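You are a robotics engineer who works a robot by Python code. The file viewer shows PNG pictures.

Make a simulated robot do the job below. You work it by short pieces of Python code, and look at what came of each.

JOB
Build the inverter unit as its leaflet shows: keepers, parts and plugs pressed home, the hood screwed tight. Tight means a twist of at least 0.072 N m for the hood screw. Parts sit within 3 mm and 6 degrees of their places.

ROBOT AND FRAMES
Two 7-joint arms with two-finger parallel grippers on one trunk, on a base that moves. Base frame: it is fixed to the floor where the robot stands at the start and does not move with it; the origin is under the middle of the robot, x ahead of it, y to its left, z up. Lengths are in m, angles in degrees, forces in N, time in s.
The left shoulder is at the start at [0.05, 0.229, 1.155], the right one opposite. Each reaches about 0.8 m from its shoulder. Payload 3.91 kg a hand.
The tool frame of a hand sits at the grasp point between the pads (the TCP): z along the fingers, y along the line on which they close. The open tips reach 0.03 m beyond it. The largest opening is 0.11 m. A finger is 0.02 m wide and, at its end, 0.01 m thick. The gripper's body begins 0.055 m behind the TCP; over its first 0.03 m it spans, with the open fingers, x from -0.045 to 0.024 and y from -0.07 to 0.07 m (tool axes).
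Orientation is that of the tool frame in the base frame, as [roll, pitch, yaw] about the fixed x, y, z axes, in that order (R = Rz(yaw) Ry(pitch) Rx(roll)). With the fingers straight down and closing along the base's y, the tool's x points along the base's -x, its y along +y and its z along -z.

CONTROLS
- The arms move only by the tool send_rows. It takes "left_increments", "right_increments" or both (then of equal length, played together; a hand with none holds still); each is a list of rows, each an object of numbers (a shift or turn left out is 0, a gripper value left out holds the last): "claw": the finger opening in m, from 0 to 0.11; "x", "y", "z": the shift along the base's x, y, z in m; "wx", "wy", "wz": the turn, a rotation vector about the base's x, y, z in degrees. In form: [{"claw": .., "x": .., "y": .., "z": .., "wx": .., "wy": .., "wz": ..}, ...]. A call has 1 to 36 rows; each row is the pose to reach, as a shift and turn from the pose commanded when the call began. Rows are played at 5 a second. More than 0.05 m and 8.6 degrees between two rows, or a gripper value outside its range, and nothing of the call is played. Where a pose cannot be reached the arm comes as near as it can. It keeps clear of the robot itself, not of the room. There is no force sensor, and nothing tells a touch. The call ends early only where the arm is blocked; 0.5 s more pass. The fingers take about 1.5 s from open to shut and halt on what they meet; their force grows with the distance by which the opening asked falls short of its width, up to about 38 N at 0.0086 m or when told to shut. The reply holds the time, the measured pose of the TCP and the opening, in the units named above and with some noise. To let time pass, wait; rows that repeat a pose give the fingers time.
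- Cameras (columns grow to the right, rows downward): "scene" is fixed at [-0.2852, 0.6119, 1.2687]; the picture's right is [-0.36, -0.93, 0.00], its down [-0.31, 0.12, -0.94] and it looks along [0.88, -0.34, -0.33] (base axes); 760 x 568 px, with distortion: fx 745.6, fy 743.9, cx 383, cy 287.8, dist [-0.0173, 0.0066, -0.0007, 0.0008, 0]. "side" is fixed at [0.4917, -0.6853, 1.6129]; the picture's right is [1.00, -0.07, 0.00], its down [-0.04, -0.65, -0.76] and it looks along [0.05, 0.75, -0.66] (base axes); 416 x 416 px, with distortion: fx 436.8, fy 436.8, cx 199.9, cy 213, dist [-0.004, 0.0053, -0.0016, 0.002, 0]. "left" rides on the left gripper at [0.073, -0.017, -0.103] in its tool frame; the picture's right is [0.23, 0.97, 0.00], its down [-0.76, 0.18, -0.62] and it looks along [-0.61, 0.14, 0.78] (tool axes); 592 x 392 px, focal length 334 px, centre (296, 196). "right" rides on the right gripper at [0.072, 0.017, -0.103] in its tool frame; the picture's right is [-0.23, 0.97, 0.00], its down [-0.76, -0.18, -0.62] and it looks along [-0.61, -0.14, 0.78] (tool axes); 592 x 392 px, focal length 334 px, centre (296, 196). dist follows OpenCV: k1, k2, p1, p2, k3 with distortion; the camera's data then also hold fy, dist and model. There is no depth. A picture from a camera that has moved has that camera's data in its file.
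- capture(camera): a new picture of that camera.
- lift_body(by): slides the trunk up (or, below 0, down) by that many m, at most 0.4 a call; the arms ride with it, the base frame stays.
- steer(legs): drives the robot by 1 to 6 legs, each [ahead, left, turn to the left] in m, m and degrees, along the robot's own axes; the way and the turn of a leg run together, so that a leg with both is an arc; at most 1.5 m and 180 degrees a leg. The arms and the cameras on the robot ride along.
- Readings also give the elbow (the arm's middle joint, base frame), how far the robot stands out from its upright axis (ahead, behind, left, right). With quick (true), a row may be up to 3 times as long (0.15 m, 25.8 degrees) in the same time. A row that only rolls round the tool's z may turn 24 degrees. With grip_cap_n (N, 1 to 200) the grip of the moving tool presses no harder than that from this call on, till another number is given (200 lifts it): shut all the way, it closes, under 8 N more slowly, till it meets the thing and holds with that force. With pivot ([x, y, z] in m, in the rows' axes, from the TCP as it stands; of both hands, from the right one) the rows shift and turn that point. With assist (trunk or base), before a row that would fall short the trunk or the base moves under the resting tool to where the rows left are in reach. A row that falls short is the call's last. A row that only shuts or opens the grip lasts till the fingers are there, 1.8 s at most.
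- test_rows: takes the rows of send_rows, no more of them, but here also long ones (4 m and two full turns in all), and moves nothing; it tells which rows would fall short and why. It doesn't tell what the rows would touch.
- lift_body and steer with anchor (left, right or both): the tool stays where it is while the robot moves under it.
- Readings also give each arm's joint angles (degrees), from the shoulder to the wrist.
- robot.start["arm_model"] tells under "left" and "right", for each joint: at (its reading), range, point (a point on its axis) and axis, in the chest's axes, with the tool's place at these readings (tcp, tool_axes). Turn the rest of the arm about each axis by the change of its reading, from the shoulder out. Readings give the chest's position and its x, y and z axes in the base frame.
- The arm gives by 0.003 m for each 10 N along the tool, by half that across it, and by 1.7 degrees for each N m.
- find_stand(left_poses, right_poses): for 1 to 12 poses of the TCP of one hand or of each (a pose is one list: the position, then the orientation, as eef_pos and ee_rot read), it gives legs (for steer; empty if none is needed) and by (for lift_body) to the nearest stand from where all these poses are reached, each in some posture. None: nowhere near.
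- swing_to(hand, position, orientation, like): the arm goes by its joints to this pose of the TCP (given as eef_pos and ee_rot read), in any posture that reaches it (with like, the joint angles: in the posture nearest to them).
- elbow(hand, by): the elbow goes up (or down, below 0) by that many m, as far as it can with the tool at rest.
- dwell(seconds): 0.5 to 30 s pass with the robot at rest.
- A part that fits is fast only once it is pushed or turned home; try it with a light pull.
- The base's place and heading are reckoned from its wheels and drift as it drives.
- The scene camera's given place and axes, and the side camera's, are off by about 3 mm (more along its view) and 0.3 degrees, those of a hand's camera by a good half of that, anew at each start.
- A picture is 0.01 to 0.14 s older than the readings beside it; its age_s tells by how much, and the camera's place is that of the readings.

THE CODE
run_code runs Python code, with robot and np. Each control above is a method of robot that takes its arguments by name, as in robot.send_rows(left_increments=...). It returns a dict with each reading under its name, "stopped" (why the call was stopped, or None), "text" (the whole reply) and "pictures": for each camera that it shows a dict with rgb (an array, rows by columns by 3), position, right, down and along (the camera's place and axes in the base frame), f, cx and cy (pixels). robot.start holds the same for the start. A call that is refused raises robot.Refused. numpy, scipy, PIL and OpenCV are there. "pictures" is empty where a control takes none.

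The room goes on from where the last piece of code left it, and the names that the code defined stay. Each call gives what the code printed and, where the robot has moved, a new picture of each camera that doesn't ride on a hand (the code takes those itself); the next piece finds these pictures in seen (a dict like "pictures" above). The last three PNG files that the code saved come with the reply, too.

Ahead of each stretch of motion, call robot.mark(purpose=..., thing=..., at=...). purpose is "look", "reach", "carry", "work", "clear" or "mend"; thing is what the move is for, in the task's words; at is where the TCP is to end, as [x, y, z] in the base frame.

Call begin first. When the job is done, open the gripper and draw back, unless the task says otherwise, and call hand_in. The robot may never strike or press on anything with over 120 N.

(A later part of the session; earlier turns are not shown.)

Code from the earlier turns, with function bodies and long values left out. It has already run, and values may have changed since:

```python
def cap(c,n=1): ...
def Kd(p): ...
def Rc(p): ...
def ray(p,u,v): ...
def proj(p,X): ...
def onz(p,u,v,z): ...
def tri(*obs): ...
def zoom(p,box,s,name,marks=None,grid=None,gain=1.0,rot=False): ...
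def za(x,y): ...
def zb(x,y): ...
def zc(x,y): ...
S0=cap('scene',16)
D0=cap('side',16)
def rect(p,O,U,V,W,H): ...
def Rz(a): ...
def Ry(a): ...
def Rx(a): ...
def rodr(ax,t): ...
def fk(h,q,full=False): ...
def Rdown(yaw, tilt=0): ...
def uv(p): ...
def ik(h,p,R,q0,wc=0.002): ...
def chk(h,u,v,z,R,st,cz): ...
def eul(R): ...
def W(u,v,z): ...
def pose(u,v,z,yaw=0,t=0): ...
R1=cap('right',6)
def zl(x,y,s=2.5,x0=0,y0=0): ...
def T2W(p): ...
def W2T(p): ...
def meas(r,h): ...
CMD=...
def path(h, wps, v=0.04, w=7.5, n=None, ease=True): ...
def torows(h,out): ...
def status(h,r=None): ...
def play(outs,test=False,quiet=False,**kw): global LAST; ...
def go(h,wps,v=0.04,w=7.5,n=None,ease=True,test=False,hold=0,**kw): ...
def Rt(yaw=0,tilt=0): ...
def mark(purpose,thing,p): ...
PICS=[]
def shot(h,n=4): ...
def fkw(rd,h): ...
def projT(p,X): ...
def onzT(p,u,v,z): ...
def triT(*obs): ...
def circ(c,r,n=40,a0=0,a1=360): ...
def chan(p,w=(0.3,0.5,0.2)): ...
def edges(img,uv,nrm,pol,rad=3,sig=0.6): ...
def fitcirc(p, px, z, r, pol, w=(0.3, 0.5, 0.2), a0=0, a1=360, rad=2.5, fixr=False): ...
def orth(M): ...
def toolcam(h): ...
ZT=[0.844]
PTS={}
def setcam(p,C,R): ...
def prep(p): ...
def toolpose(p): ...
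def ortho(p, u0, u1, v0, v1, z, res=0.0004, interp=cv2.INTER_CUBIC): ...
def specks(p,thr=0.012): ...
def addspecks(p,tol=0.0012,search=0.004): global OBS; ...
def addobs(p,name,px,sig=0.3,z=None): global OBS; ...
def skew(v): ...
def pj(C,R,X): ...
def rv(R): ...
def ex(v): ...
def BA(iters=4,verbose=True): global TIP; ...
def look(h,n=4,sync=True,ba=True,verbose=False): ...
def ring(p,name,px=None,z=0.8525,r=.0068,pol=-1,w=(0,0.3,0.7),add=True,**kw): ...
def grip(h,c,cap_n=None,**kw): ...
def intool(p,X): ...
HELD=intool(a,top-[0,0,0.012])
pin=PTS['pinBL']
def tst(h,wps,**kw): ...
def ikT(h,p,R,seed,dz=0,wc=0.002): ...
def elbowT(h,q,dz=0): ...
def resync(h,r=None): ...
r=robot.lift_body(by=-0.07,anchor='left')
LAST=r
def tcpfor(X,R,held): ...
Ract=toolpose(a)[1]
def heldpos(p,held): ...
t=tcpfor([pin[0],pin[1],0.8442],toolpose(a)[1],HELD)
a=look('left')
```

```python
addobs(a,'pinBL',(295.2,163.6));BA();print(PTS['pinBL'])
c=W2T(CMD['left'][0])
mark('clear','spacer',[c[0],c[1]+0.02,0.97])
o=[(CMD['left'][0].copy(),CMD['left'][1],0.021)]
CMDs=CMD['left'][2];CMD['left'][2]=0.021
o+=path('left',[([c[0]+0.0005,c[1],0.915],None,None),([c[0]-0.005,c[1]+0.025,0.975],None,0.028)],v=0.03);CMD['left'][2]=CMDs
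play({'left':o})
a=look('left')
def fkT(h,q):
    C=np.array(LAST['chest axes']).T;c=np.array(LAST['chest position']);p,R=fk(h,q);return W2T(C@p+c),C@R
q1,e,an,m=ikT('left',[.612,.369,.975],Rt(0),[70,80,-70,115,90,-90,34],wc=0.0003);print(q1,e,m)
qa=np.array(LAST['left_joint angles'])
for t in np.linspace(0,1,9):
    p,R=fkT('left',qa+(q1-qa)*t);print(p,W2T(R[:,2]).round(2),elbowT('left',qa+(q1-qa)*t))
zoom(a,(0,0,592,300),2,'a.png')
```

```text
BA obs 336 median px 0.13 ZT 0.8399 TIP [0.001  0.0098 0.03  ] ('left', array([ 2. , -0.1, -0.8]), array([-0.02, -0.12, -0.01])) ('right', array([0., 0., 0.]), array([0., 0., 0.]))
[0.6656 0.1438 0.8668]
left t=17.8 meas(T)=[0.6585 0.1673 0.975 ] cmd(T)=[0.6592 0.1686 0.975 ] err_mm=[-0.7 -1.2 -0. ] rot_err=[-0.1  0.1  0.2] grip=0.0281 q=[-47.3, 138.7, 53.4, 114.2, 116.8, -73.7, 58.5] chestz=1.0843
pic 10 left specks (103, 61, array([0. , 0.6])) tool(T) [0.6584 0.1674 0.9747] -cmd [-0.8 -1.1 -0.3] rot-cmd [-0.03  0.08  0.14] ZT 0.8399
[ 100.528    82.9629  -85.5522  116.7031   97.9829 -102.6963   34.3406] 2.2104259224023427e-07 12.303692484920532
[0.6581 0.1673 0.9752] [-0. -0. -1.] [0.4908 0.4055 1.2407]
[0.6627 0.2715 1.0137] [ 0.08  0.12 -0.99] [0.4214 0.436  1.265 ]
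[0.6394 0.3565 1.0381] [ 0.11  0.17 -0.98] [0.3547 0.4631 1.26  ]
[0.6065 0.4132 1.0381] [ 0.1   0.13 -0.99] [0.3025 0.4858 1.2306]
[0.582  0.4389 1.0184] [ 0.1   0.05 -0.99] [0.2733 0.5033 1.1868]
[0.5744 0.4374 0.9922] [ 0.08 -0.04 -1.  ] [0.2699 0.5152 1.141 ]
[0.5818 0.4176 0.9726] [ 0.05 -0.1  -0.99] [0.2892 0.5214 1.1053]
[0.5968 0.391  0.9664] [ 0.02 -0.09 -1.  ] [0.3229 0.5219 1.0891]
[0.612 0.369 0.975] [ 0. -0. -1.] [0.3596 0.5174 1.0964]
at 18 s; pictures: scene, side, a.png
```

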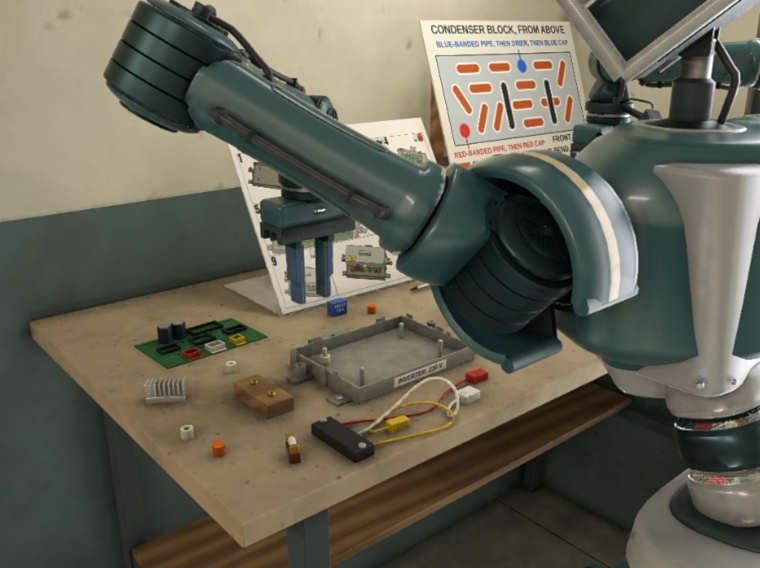

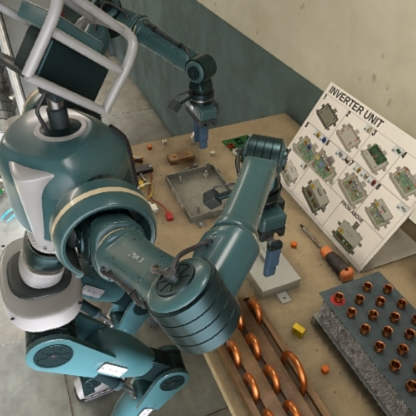

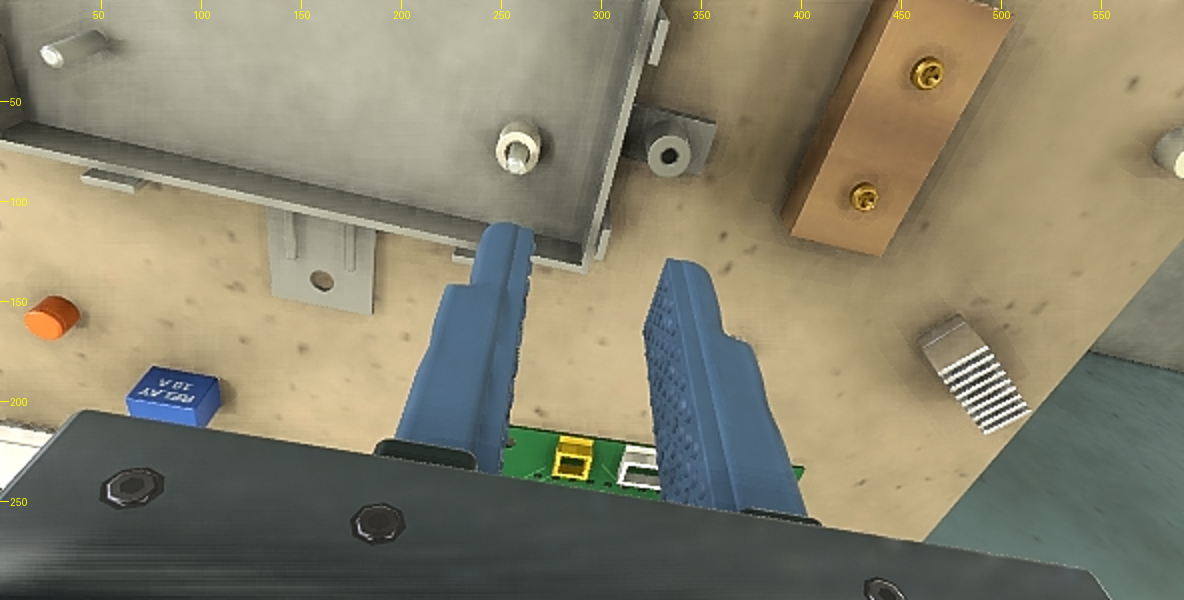

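```python
def swing(h,p,R,like):
    global LAST
    r=robot.swing_to(hand=h,position=[float(x) for x in T2W(p)],orientation=[float(x) for x in eul(R)],like=[float(x) for x in like]);LAST=r
    CMD[h][0]=T2W(p);CMD[h][1]=R.copy()
    if r['stopped']: print('STOPPED',r['stopped'])
    print(status(h));return r
s=PTS['sp1']
q1,e,an,m=ikT('left',[s[0],s[1],.925],Rt(0),[70,80,-70,115,90,-90,34],wc=0.0003);print(q1,e,m)
mark('reach','second spacer',[s[0],s[1],0.8738])
swing('left',[s[0],s[1],.925],Rt(0),q1)
a=look('left');ring(a,'sp1',add=False)
zoom(a,(0,0,592,300),2,'a.png',marks=projT(a,s))
```

```text
[ 86.2857  83.8504 -80.0773 117.8681  92.5676 -95.7043  33.7723] 1.6911211651577918e-07 19.295744510330437
left t=22.8 meas(T)=[0.615  0.3696 0.9254] cmd(T)=[0.6152 0.369  0.925 ] err_mm=[-0.2  0.6  0.4] rot_err=[ 0.1  0.1 -0.2] grip=0.0281 q=[85.2, 83.8, -79.3, 117.9, 92.3, -95.6, 33.6] chestz=1.0866
pic 11 left specks (37, 28, array([0.4, 0.2])) tool(T) [0.6154 0.3698 0.9253] -cmd [0.1 0.8 0.3] rot-cmd [ 0.1   0.06 -0.25] ZT 0.8399
sp1 11 [293.91 101.95] [0.6153 0.3691 0.8522] r 6.97 rms 0.1
at 23 s; pictures: scene, side, a.png
```

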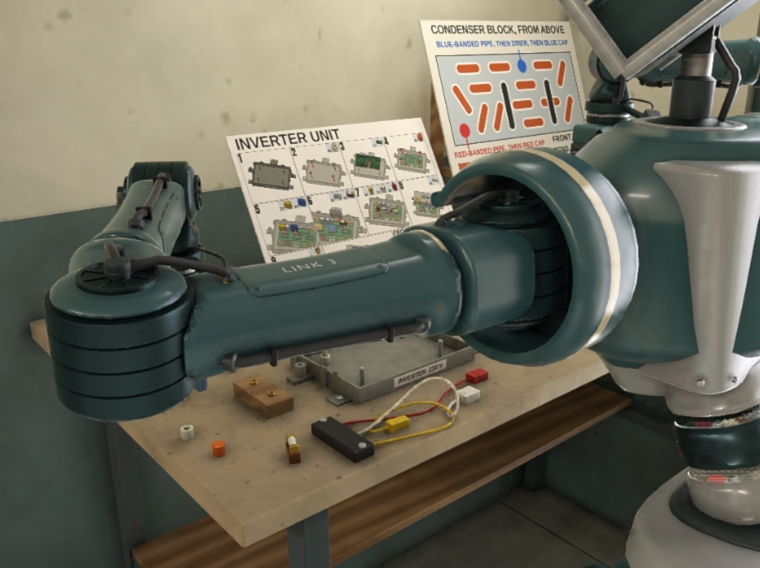

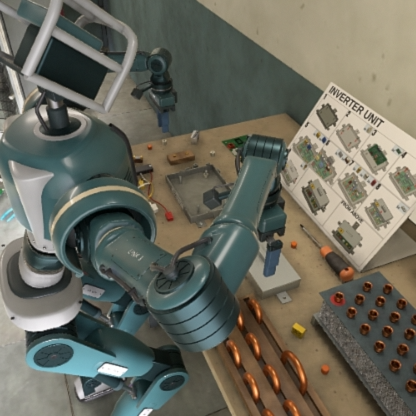

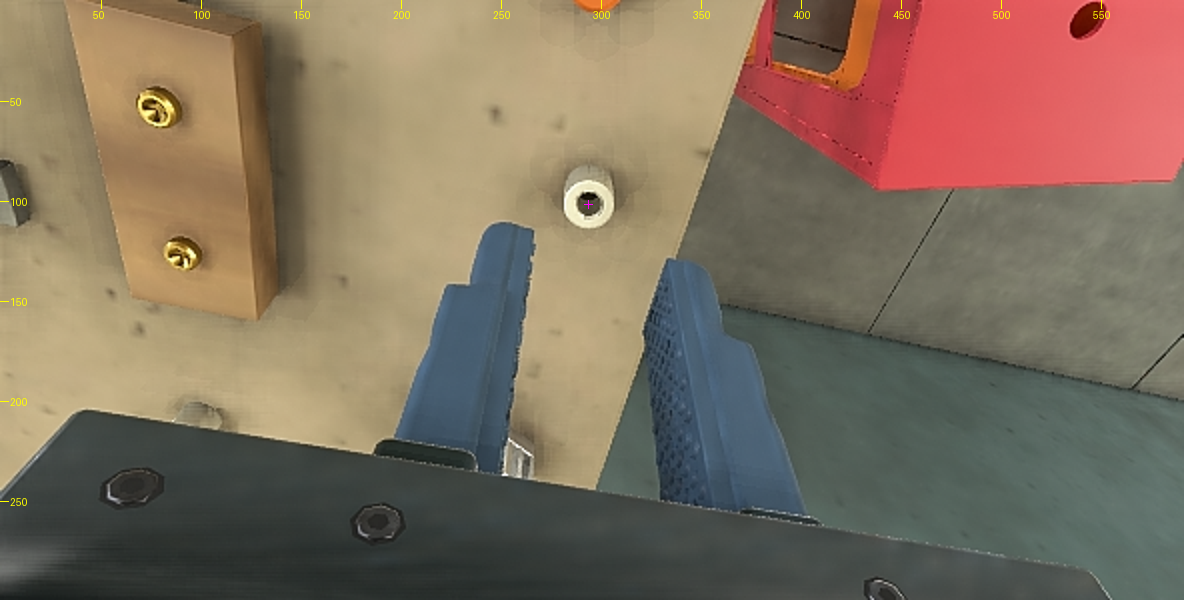

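```python
def pick(h,X,R,cap_n=15,v=0.02,claw=None):
    o=path(h,[(X,R,claw)],v=v); o.append((o[-1][0],o[-1][1],0.0)); return play({h:o},grip_cap_n=cap_n)
ring(a,'sp1');s=PTS['sp1']
pick('left',[s[0],s[1],0.8742],Rt(0))
g=look('left');HELD=intool(g,[s[0],s[1],ZT[0]]);HELD[1]=-0.0002;print(HELD)
zoom(g,(260,100,340,180),8,'a.png',marks=projT(g,heldpos(g,HELD)+[0,0,0.012]))
assert 0.0115<LAST['left_grip_width']<0.0145
pin=np.array([PTS['pinFL'][0]+0.001,PTS['pinFL'][1]-0.001,PTS['pinBL'][2]])
mark('carry','second spacer onto the front left pin',[pin[0],pin[1],0.878])
go('left',[([s[0],s[1]-0.004,0.905],None,None),([0.603,0.28,0.93],None,None),([pin[0],pin[1],0.927],Rt(0),None)])
a=look('left')
zoom(a,(0,0,592,300),2,'b.png');zoom(a,(260,80,340,170),8,'c.png',marks=np.r_[projT(a,pin),projT(a,heldpos(a,HELD)+[0,0,0.012])])
```

```text
sp1 11 [293.91 101.95] [0.6153 0.3691 0.8522] r 6.97 rms 0.1
left t=25.0 meas(T)=[0.6126 0.3682 0.8732] cmd(T)=[0.6152 0.3689 0.8742] err_mm=[-2.7 -0.6 -1. ] rot_err=[ 0.   0.1 -0.2] grip=0.013 q=[79.0, 84.1, -82.7, 118.4, 87.3, -87.4, 33.8] chestz=1.0866
pic 12 left specks (10, 7, array([ 1. , -0.1])) tool(T) [0.6139 0.3684 0.8736] -cmd [-1.4 -0.5 -0.6] rot-cmd [ 0.01  0.09 -0.23] ZT 0.8399
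[-0.0014 -0.0002  0.0337]
left t=27.3 meas(T)=[0.5877 0.1435 0.9267] cmd(T)=[0.5855 0.1444 0.927 ] err_mm=[ 2.2 -1.  -0.3] rot_err=[ 0.   0.1 -0.1] grip=0.0129 q=[89.5, 49.5, -82.8, 130.4, 94.3, -95.5, 80.7] chestz=1.086
pic 13 left specks (55, 35, array([0.3, 1.4])) tool(T) [0.5879 0.1445 0.9277] -cmd [2.4 0.  0.7] rot-cmd [ 0.13  0.1  -0.1 ] ZT 0.8398
at 27 s; pictures: scene, side, a.png, b.png, c.png
```

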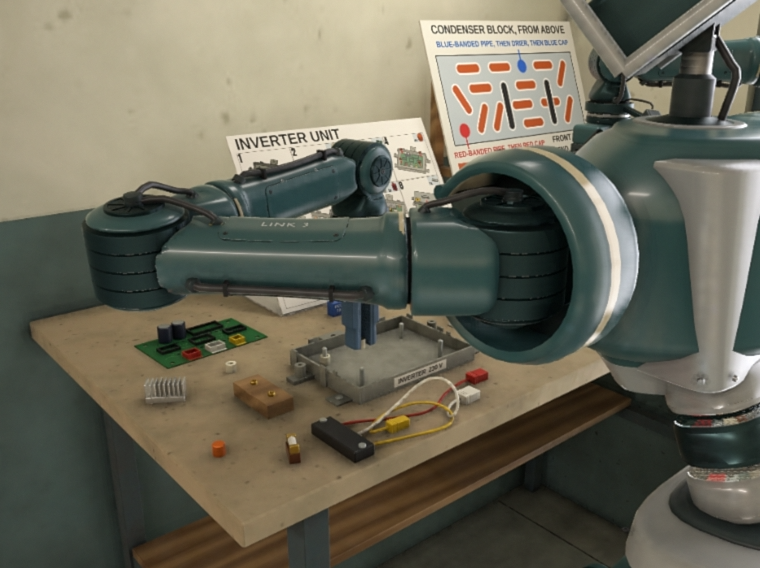

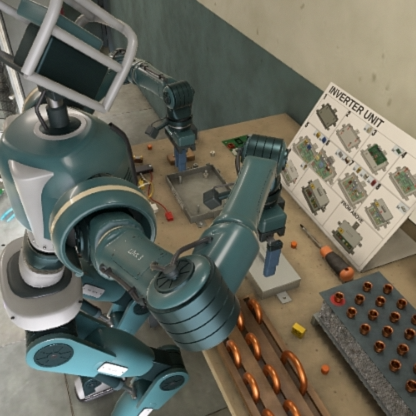

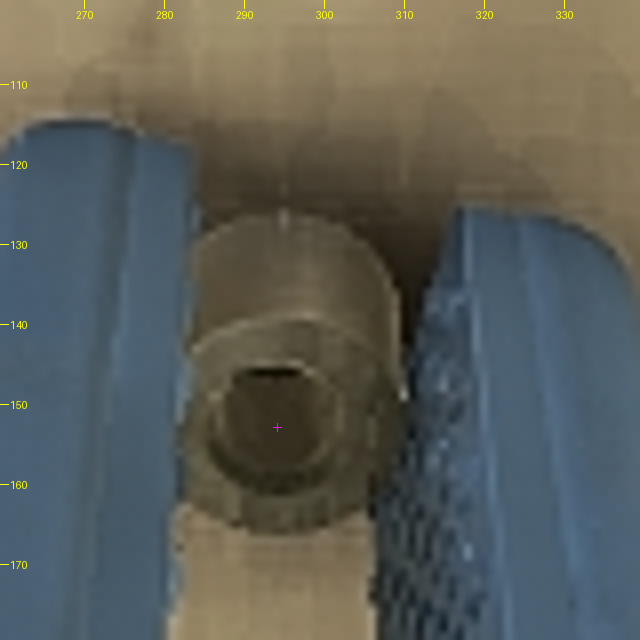

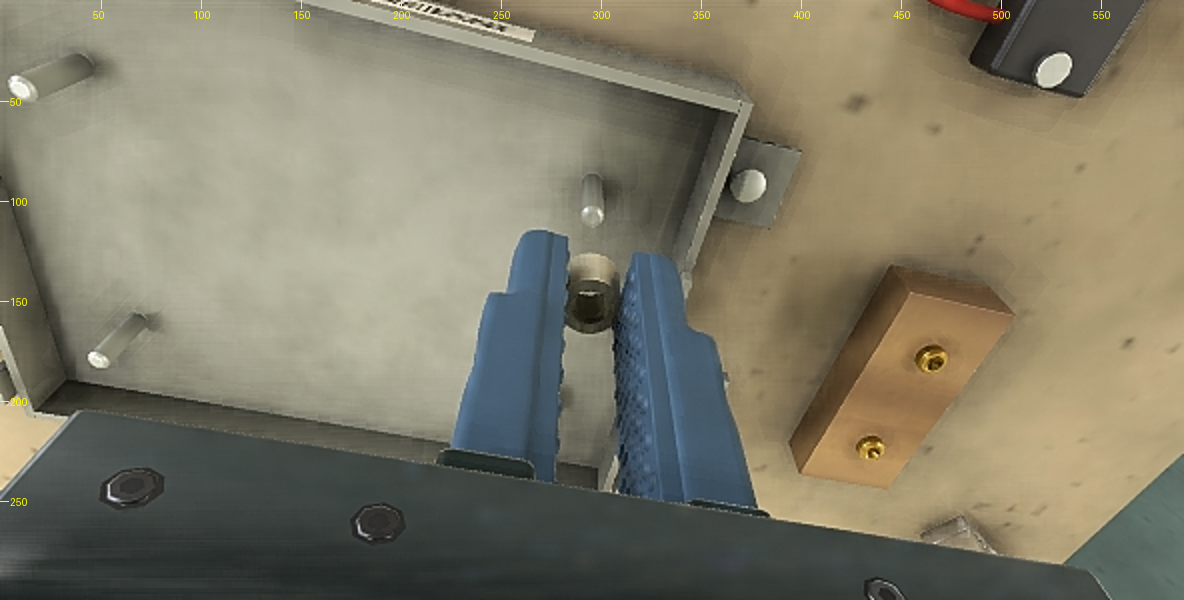

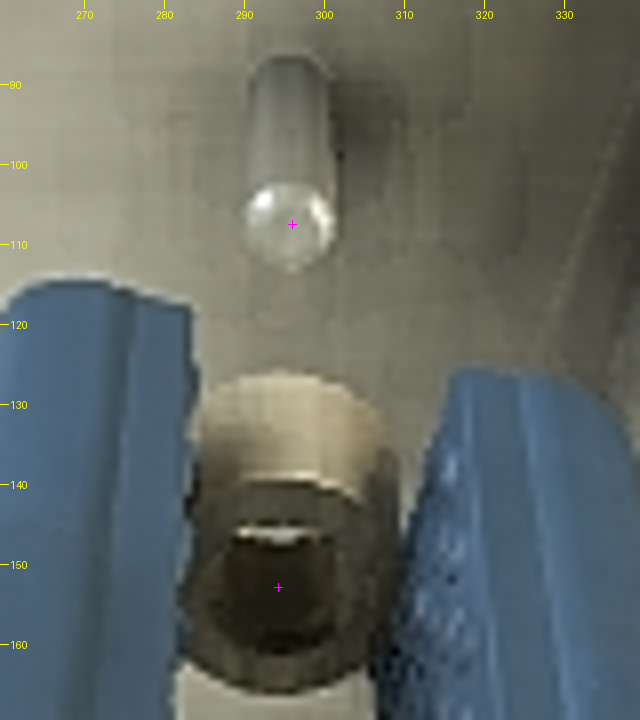

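```python
addobs(a,'pinFL',(295.7,108.0));addobs(a,'pinFR',(9.9,43.4),0.5,z=0.8668);addobs(a,'pinBR',(48.7,179.3),0.5,z=0.8668);addobs(PICS[6],'pinBR',zl(37,130),0.6);addobs(PICS[10],'pinBR',zl(50,57,2),0.6)
BA();print({k:v for k,v in PTS.items() if k[:3]=='pin'});CMD['left'][0]=T2W(toolpose(a)[0])
def onto(h,X,held,zend,tol=0.001,h0=0.0025,v=0.007):
    X=np.array(X,float)
    for k in range(3):
        go(h,[(tcpfor(X+[0,0,h0],toolpose(PICS[-1])[1],held),None,None)],v=0.01,quiet=True)
        a=look(h); d=heldpos(a,held)-X; print('off mm',(d*1000).round(2))
        if np.hypot(*d[:2])<tol: break
        h0*=0.6
    else: raise Exception('not aligned')
    go(h,[(tcpfor([X[0],X[1],zend],toolpose(a)[1],held),None,None)],v=v)
    a=look(h); print('end off mm',((heldpos(a,held)-[X[0],X[1],zend])*1000).round(2)); return a
pin=onzT(a,295.7,108.0,PTS['pinBL'][2]);print(pin)
a=onto('left',pin,HELD,0.8442)
zoom(a,(260,100,340,180),6,'b.png',marks=projT(a,pin))
```

```text
BA obs 495 median px 0.15 ZT 0.8398 TIP [0.001  0.0098 0.03  ] ('left', array([ 2.1, -0.2, -0.7]), array([-0.03, -0.16, -0.03])) ('right', array([ 0.3, -0.1,  0.3]), array([ 0.02,  0.03, -0.01]))
{'pinFL': array([0.5856, 0.1442, 0.8668]), 'pinBL': array([0.6656, 0.1437, 0.8668]), 'pinFR': array([0.5846, 0.008 , 0.8668]), 'pinBR': array([0.6653, 0.0071, 0.8659])}
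[0.5858 0.1442 0.8668]
pic 14 left specks (40, 28, array([-0. ,  1.1])) tool(T) [0.5849 0.1442 0.9036] -cmd [ 0.5 -0.1  0.7] rot-cmd [ 0.05  0.08 -0.08] ZT 0.8397
off mm [ 0.5  -0.15  3.18]
left t=29.7 meas(T)=[0.582  0.1445 0.8784] cmd(T)=[0.5844 0.1444 0.8779] err_mm=[-2.3  0.1  0.5] rot_err=[ 0.  -0.  -0.2] grip=0.0129 q=[83.3, 50.0, -87.1, 131.6, 85.3, -91.2, 81.0] chestz=1.086
pic 15 left specks (22, 16, array([ 1.5, -0.2])) tool(T) [0.5835 0.1445 0.878 ] -cmd [-0.9  0.1  0.1] rot-cmd [-0.01 -0.06 -0.15] ZT 0.8397
end off mm [-0.8   0.08  0.11]
at 30 s; pictures: scene, side, b.png
```

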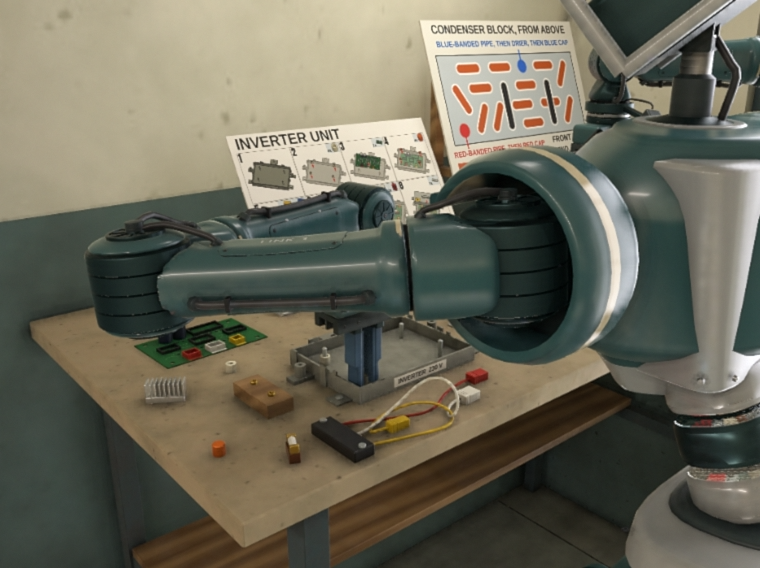

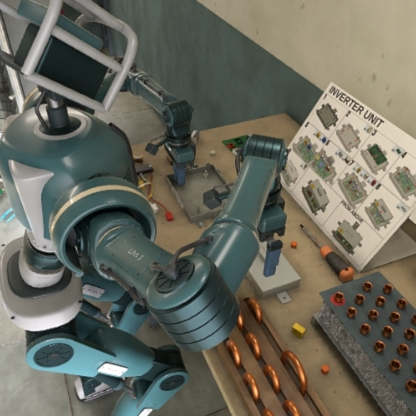

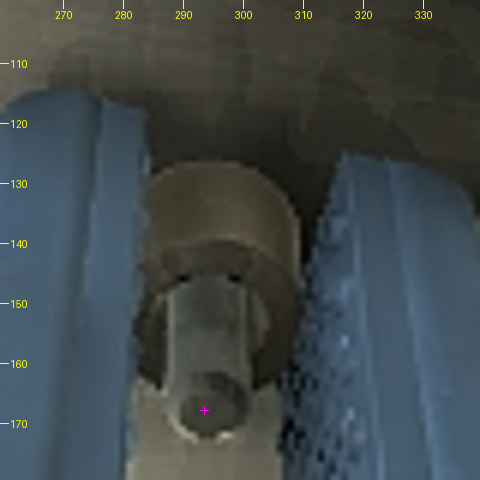

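```python
def leave(h,c_open,wps,v=0.04,**kw):
    o=[(CMD[h][0].copy(),CMD[h][1],c_open)]
    cs=CMD[h][2];CMD[h][2]=c_open
    o+=path(h,wps,v=v);CMD[h][2]=cs
    return play({h:o},**kw)
addobs(a,'pinFL',(294.7,167.2),0.5)
s=PTS['sp3'];c=W2T(CMD['left'][0])
mark('reach','third spacer',[s[0],s[1],0.874])
leave('left',0.021,[([c[0],c[1],0.91],None,None),([0.66,0.195,0.935],None,0.028),([s[0],s[1],0.905],Rt(0),None)],v=0.035)
a=look('left');f=ring(a,'sp3',add=False)
zoom(a,(0,0,592,300),2,'a.png',marks=projT(a,s))
```

```text
left t=32.2 meas(T)=[0.729  0.2449 0.9039] cmd(T)=[0.733  0.2473 0.905 ] err_mm=[-4.1 -2.4 -1.1] rot_err=[-0.1  0.  -0.2] grip=0.0271 q=[86.8, 52.6, -84.3, 99.3, 88.6, -93.4, 46.0] chestz=1.0849
pic 16 left specks (51, 33, array([ 0.3, -0.3])) tool(T) [0.7295 0.245  0.9031] -cmd [-3.6 -2.3 -1.9] rot-cmd [-0.09 -0.02 -0.26] ZT 0.8397
sp3 16 [298.47 126.94] [0.733  0.2473 0.8517] r 6.96 rms 0.12
at 32 s; pictures: scene, side, a.png
```

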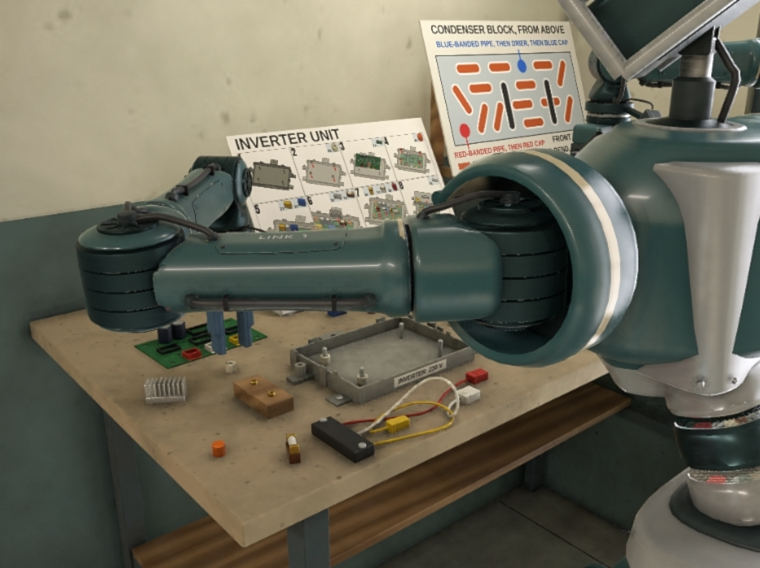

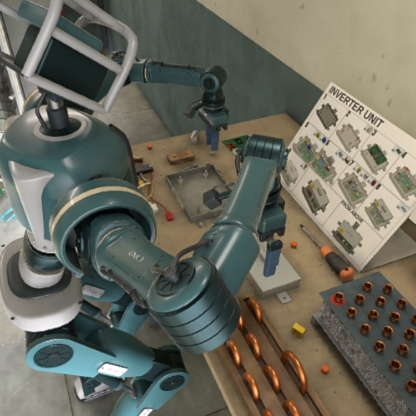

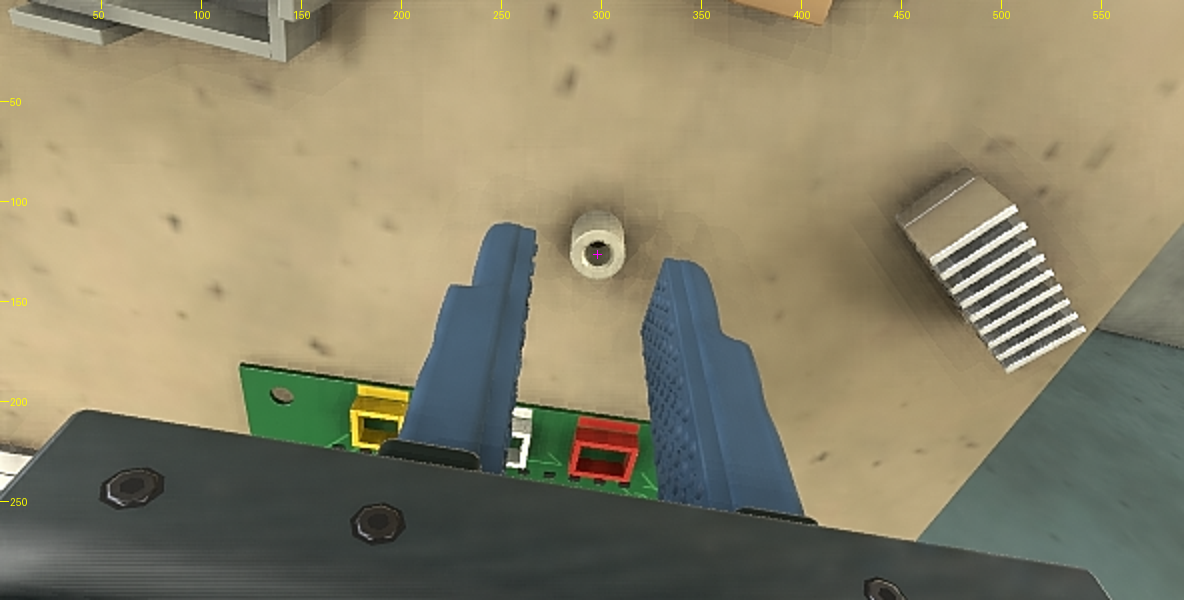

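```python
BIAS={'left':T2W([-0.0029,-0.002,-0.0007]),'right':np.zeros(3)}
def look(h,n=4,sync=True,ba=True,verbose=False):
    p=shot(h,n);prep(p);s=addspecks(p)
    if ba: BA(3,verbose)
    tp,R=toolpose(p);d=T2W(tp)-CMD[h][0]
    print(f"pic {p['id']} {h} specks {s} tool(T) {tp} -cmd {(W2T(d)*1000).round(1)} bias {(W2T(BIAS[h]+d)*1000).round(1)} rot-cmd {W2T(np.degrees(rv(R@CMD[h][1].T))).round(2)} ZT {ZT[0]:.4f}")
    if sync: CMD[h][0]=T2W(tp);BIAS[h]=BIAS[h]+d
    return p
def unsync(h,k=1.0):
    CMD[h][0]=CMD[h][0]-k*BIAS[h];BIAS[h]=BIAS[h]*(1-k)
unsync('left')
pick('left',[s[0],s[1],0.8742],Rt(0),v=0.015)
g=look('left');HELD=intool(g,[s[0],s[1],ZT[0]]);HELD[1]=-0.0002;print(HELD)
assert 0.0115<LAST['left_grip_width']<0.0145
pin=np.array([PTS['pinBR'][0],PTS['pinBR'][1],PTS['pinBL'][2]])
mark('carry','third spacer onto the back right pin',[pin[0],pin[1],0.878])
unsync('left')
go('left',[([s[0]-0.001,s[1]-0.004,0.905],None,None),([0.70,0.15,0.935],None,None),([pin[0],pin[1],0.927],Rt(0),None)])
a=look('left')
zoom(a,(0,0,592,300),2,'b.png');zoom(a,(260,80,340,170),8,'c.png',marks=np.r_[projT(a,pin),projT(a,heldpos(a,HELD)+[0,0,0.012])])
```

```text
left t=34.5 meas(T)=[0.7319 0.2465 0.8745] cmd(T)=[0.733  0.2473 0.8742] err_mm=[-1.1 -0.8  0.3] rot_err=[ 0.  -0.  -0.2] grip=0.0134 q=[83.7, 52.4, -85.3, 98.4, 86.1, -90.2, 45.3] chestz=1.0849
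pic 17 left specks (51, 41, array([-0.2,  0.5])) tool(T) [0.7324 0.2467 0.8741] -cmd [-0.7 -0.6 -0.1] bias [-0.7 -0.6 -0.1] rot-cmd [-0.01 -0.01 -0.2 ] ZT 0.8397
[-0.0007 -0.0002  0.0344]
left t=36.7 meas(T)=[0.6622 0.0083 0.9272] cmd(T)=[0.6651 0.0071 0.927 ] err_mm=[-2.9  1.2  0.2] rot_err=[-0.1 -0.1 -0.1] grip=0.0131 q=[89.9, 20.1, -84.5, 102.7, 91.0, -95.3, 82.1] chestz=1.086
pic 18 left specks (54, 34, array([0.2, 0.2])) tool(T) [0.6634 0.0083 0.927 ] -cmd [-1.7  1.2 -0. ] bias [-1.7  1.2 -0. ] rot-cmd [-0.06 -0.13 -0.12] ZT 0.8396
at 37 s; pictures: scene, side, b.png, c.png
```

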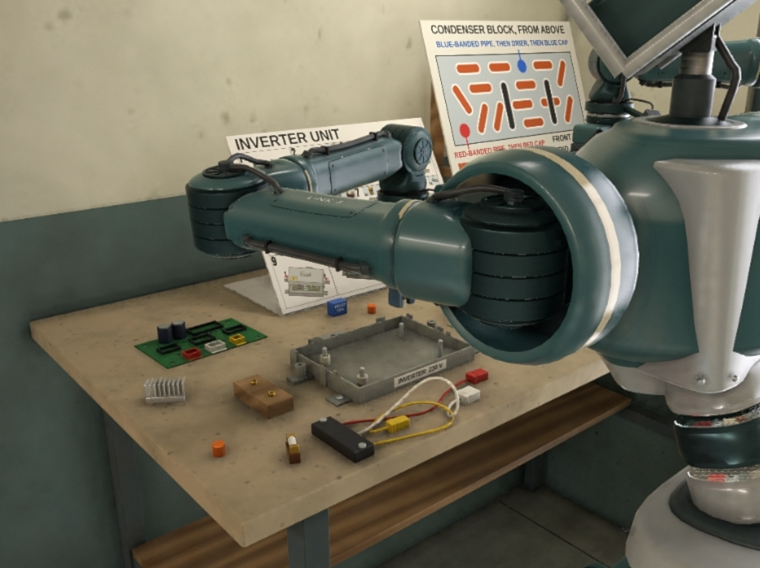

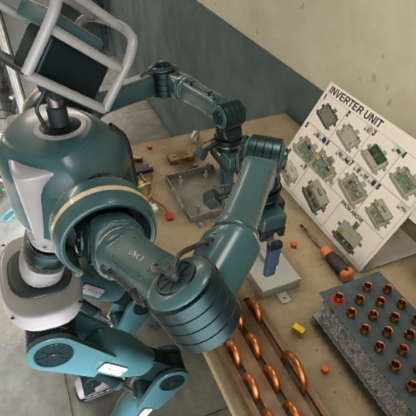

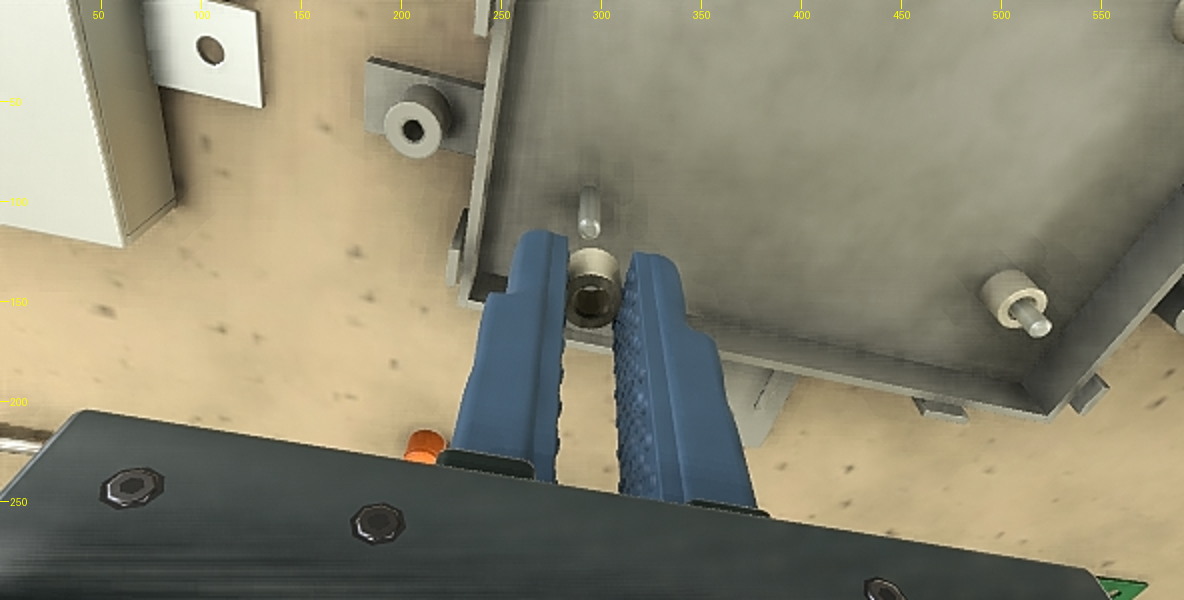

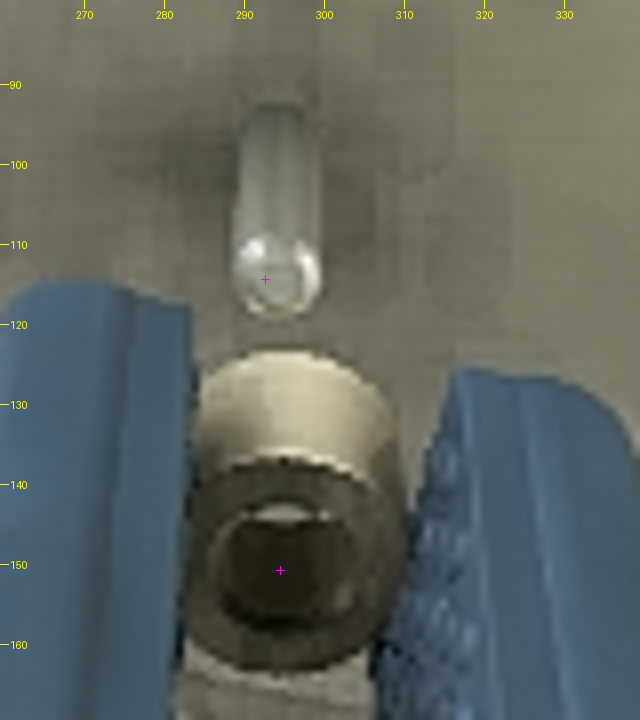

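```python
addobs(a,'pinBR',(294.1,114.3));ring(a,'bossR',zl(413,130,2),z=0.8618,r=.007,a0=-80,a1=80,fixr=True);BA(verbose=False)
pin=onzT(a,294.1,114.3,PTS['pinBL'][2]);print(pin,PTS['pinBR'])
unsync('left',0.7)
a=onto('left',pin,HELD,0.8442)
zoom(a,(260,100,340,180),5,'b.png',marks=projT(a,pin))
```

```text
bossR 18 [205.99  64.26] [ 0.651  -0.04    0.8618] r 7.0 rms 0.11
[0.6649 0.0078 0.8665] [0.6647 0.0077 0.8668]
pic 19 left specks (36, 34, array([ 0.4, -0.1])) tool(T) [0.6642 0.0074 0.9027] -cmd [ 0.1 -0.6 -0.7] bias [-0.4 -0.3 -0.7] rot-cmd [-0.1  -0.14 -0.18] ZT 0.8396
off mm [ 0.08 -0.66  1.76]
left t=39.1 meas(T)=[0.6644 0.0079 0.8799] cmd(T)=[0.6641 0.0081 0.8786] err_mm=[ 0.3 -0.1  1.3] rot_err=[-0.1 -0.1 -0.2] grip=0.0131 q=[85.8, 20.3, -88.7, 102.6, 86.0, -90.6, 81.7] chestz=1.0877
pic 20 left specks (18, 17, array([-0. ,  0.1])) tool(T) [0.6642 0.0082 0.8791] -cmd [0.1 0.1 0.5] bias [-0.3 -0.2 -0.2] rot-cmd [-0.08 -0.13 -0.19] ZT 0.8396
end off mm [0.11 0.1  0.5 ]
at 39 s; pictures: scene, side, b.png
```

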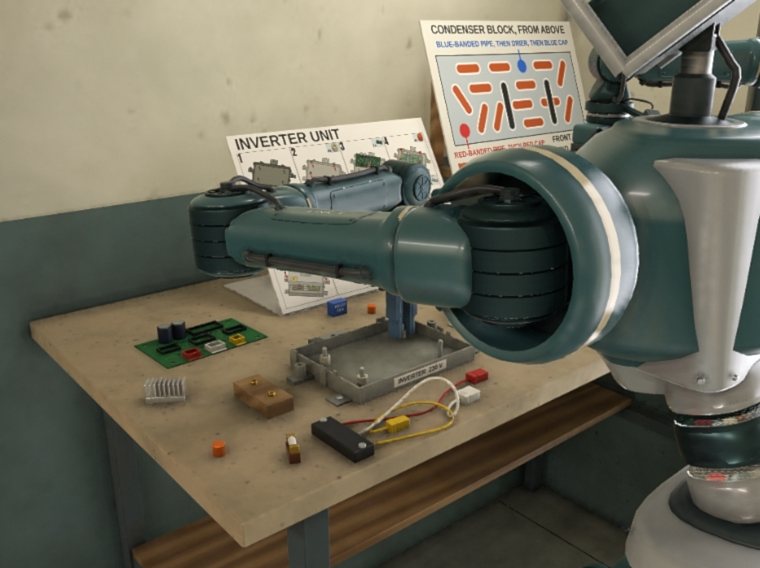

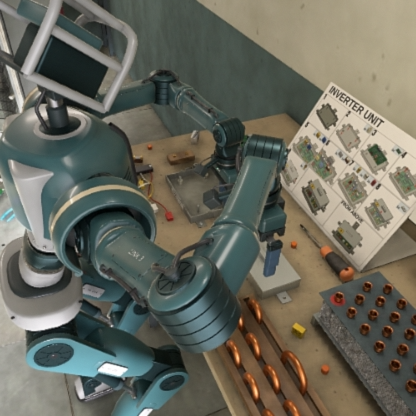

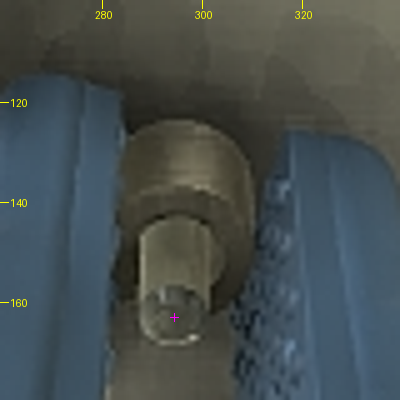

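```python
addobs(a,'pinBR',(293.7,162.6),0.5)
unsync('left');c=W2T(CMD['left'][0])
mark('reach','circuit board',[0.83,0.235,0.99])
leave('left',0.021,[([c[0],c[1],0.912],None,None),([0.72,0.12,0.975],None,0.04),([0.815,0.235,0.99],Rt(0),0.05)],v=0.04)
a=look('left');B1=a
zoom(a,(100,0,500,250),3.6,'a.png')
```

```text
left t=42.2 meas(T)=[0.8161 0.2346 0.9921] cmd(T)=[0.815 0.235 0.99 ] err_mm=[ 1.1 -0.4  2.1] rot_err=[ 0.  -0.1  0.1] grip=0.0497 q=[96.0, 36.7, -81.5, 70.8, 90.6, -102.9, 34.4] chestz=1.0819
pic 21 left specks (65, 18, array([-1.2, -0.2])) tool(T) [0.8163 0.2347 0.9914] -cmd [ 1.3 -0.3  1.4] bias [ 1.3 -0.3  1.4] rot-cmd [-0.03 -0.05  0.07] ZT 0.8395
at 42 s; pictures: scene, side, a.png
```

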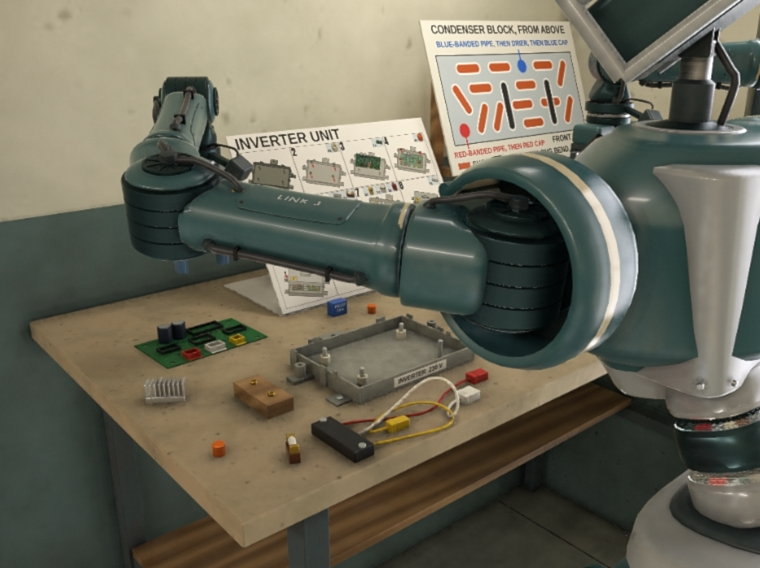

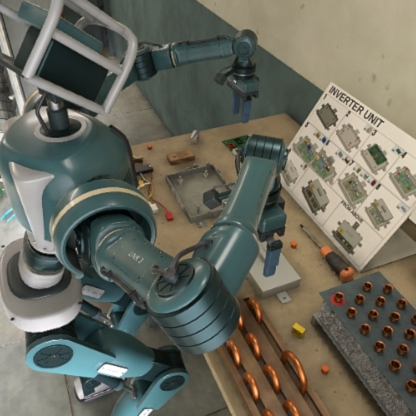

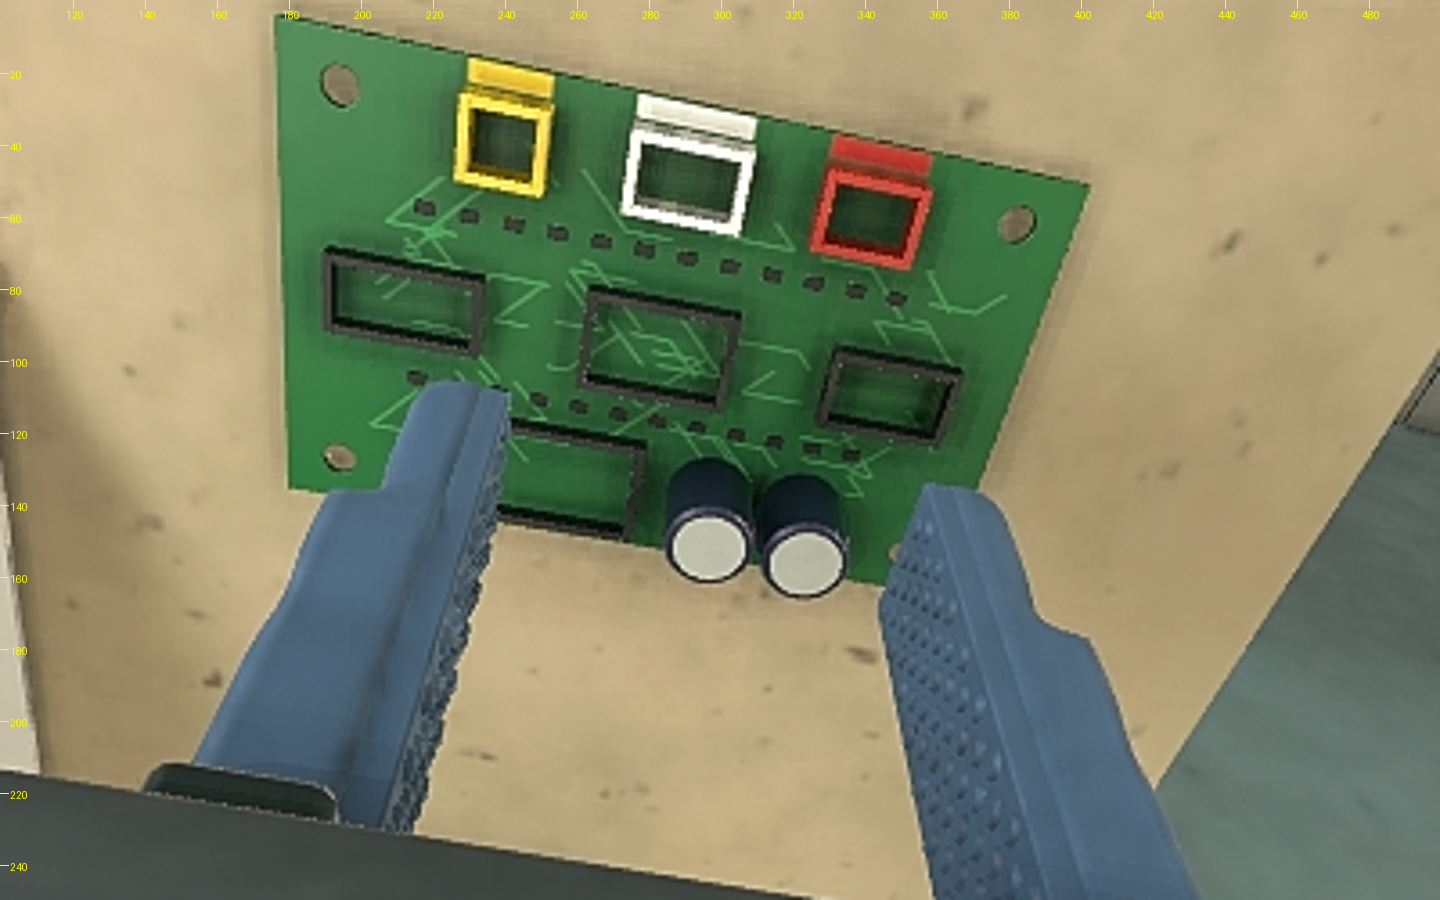

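```python
for n,px,z in [('coil plate FL',zl(575,449),0.90),('coil plate FL',zl(575,449),0.91),('rail back',zl(680,577),0.86),('leaf BR',zl(812,572),0.84),('pipe',zl(520,520),0.92),('handle end',zl(782,537),0.854),('tip',zl(1140,472),0.843)]: print(n,onzT(R1,*px,z))
print(triT((R1,*zl(575,449)),(D0,*zc(880,890))),triT((R1,*zl(520,520)),(D0,*zc(956,903))))
print('sp4',onzT(S0,*zb(598,92),0.8564),onzT(S0,*zb(438,259),0.8564),onzT(R1,*zl(1039,407),0.852))
qa=np.array(LAST['right_joint angles'])
for tgt,yaw in(([0.835,-0.405,1.0],-25),):
    q1,e,an,m=ikT('right',tgt,Rt(yaw),[90,38,-95,43,-86,86,-145],wc=0.0003);print(q1,e,m)
    for t in np.linspace(0,1,9):
        p,R=fkT('right',qa+(q1-qa)*t);print(p,W2T(R[:,2]).round(2),elbowT('right',qa+(q1-qa)*t))
print(ikT('right',[0.866,-0.41,0.874],Rt(-25),q1,wc=0.0003))
zoom(cap('scene',4),(400,100,620,300),5,'a.png')
```

```text
coil plate FL [ 0.6909 -0.4172  0.9   ]
coil plate FL [ 0.6845 -0.4132  0.91  ]
rail back [ 0.8171 -0.405   0.86  ]
leaf BR [ 0.8494 -0.3315  0.84  ]
pipe [ 0.7101 -0.4472  0.92  ]
handle end [ 0.8049 -0.342   0.854 ]
tip [ 0.811  -0.1428  0.843 ]
(array([ 0.6647, -0.4008,  0.9414]), [0.5, 0.5]) (array([ 0.6849, -0.4292,  0.9542]), [0.6, 0.6])
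sp4 [ 0.8628 -0.4004  0.8564] [ 0.7521 -0.1881  0.8564] [ 0.749 -0.199  0.852]
[ 107.6396   42.9754 -102.9201   54.3559  -79.1376   96.8713 -144.0774] 2.260899847786956e-07 18.12868958216086
[ 0.5642 -0.3101  1.0329] [ 0.  0. -1.] [ 0.3548 -0.5258  1.2096]
[ 0.5924 -0.367   1.036 ] [ 0.06  0.15 -0.99] [ 0.325  -0.5447  1.1674]
[ 0.6163 -0.4114  1.0176] [ 0.11  0.3  -0.95] [ 0.3191 -0.5548  1.1185]
[ 0.6449 -0.4324  0.9845] [ 0.11  0.42 -0.9 ] [ 0.3374 -0.5557  1.074 ]
[ 0.6813 -0.4288  0.9498] [ 0.08  0.49 -0.87] [ 0.3755 -0.5474  1.0441]
[ 0.7222 -0.4096  0.9257] [ 0.01  0.5  -0.87] [ 0.4249 -0.5306  1.0361]
[ 0.7634 -0.3903  0.9205] [-0.04  0.42 -0.91] [ 0.4754 -0.5065  1.0528]
[ 0.8023 -0.3861  0.9419] [-0.05  0.25 -0.97] [ 0.5164 -0.4765  1.0928]
[ 0.835 -0.405  1.   ] [ 0. -0. -1.] [ 0.5393 -0.4421  1.1503]
(array([  90.0671,   37.8614,  -95.0327,   43.2297,  -86.3173,   86.6205, -149.3985]), np.float64(2.9501251900728017e-07), np.float64(0.00013515943298781285), np.float64(22.601481699279447))
at 42 s; pictures: a.png
```

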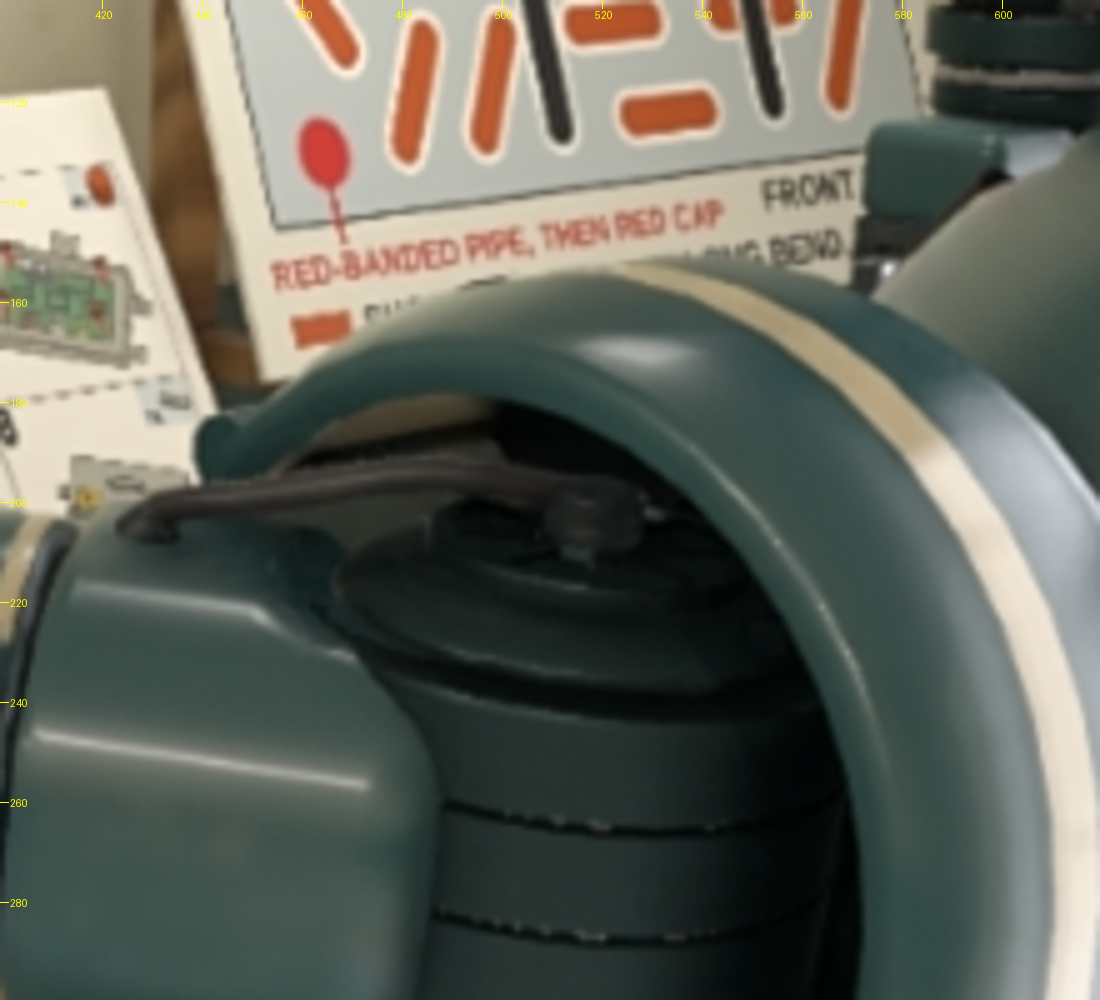

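```python
for tgt,yaw in(([0.68,-0.39,1.06],-18),([0.72,-0.39,1.07],-18),([0.66,-0.38,1.04],-18)):
    q1,e,an,m=ikT('right',tgt,Rt(yaw),[90,60,-85,100,-86,86,-145],wc=0.0003);print(q1,e,m)
    for t in np.linspace(0,1,7)[1:-1]:
        p,R=fkT('right',qa+(q1-qa)*t);print(p,W2T(R[:,2]).round(2),elbowT('right',qa+(q1-qa)*t))
print(triT((R1,*zl(655,612)),(D0,*zc(1118,808))))
zoom(S0,(440,150,620,290),6,'a.png',gain=1.4)
```

```text
[ 124.8508   66.9062 -103.3988   97.3837  -74.0119  106.8405 -130.3998] 2.581756477567028e-07 8.159528044572056
[ 0.5718 -0.3656  1.0388] [ 0.05  0.1  -0.99] [ 0.313  -0.5437  1.1723]
[ 0.5815 -0.3955  1.028 ] [ 0.08  0.21 -0.97] [ 0.3045 -0.5541  1.1255]
[ 0.6026 -0.3993  1.0139] [ 0.06  0.3  -0.95] [ 0.3272 -0.5565  1.09  ]
[ 0.6317 -0.3877  1.0102] [ 0.02  0.3  -0.95] [ 0.3681 -0.5513  1.0815]
[ 0.6602 -0.3786  1.0243] [-0.01  0.2  -0.98] [ 0.4077 -0.5397  1.106 ]
[ 124.7814   59.7336 -106.1023   86.6349  -73.5877  105.1893 -135.0165] 2.3591798990631493e-07 9.810673771813768
[ 0.5782 -0.3693  1.0383] [ 0.06  0.13 -0.99] [ 0.3142 -0.5455  1.166 ]
[ 0.595  -0.4004  1.024 ] [ 0.08  0.27 -0.96] [ 0.3117 -0.5554  1.1145]
[ 0.6245 -0.401   1.0066] [ 0.06  0.37 -0.93] [ 0.3435 -0.5551  1.0788]
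[ 0.6617 -0.3843  1.0028] [ 0.01  0.36 -0.93] [ 0.3931 -0.5452  1.0761]
[ 0.6967 -0.3735  1.0217] [-0.02  0.24 -0.97] [ 0.4374 -0.5274  1.1114]
[ 121.6675   70.5157 -100.6661  104.634   -74.7743  105.899  -126.3869] 2.431866820358243e-07 9.101012529221236
[ 0.5683 -0.3622  1.0368] [ 0.05  0.08 -1.  ] [ 0.3133 -0.5427  1.1755]
[ 0.5745 -0.3902  1.026 ] [ 0.07  0.18 -0.98] [ 0.3018 -0.5531  1.1314]
[ 0.591  -0.3941  1.0116] [ 0.06  0.26 -0.96] [ 0.3193 -0.5567  1.0956]
[ 0.6154 -0.3833  1.0055] [ 0.03  0.27 -0.96] [ 0.3553 -0.5535  1.0829]
[ 0.6406 -0.3733  1.014 ] [-0.    0.18 -0.98] [ 0.3932 -0.5447  1.0997]
(array([ 0.7969, -0.4038,  0.9278]), [16.4, 16.4])
at 42 s; pictures: a.png
```

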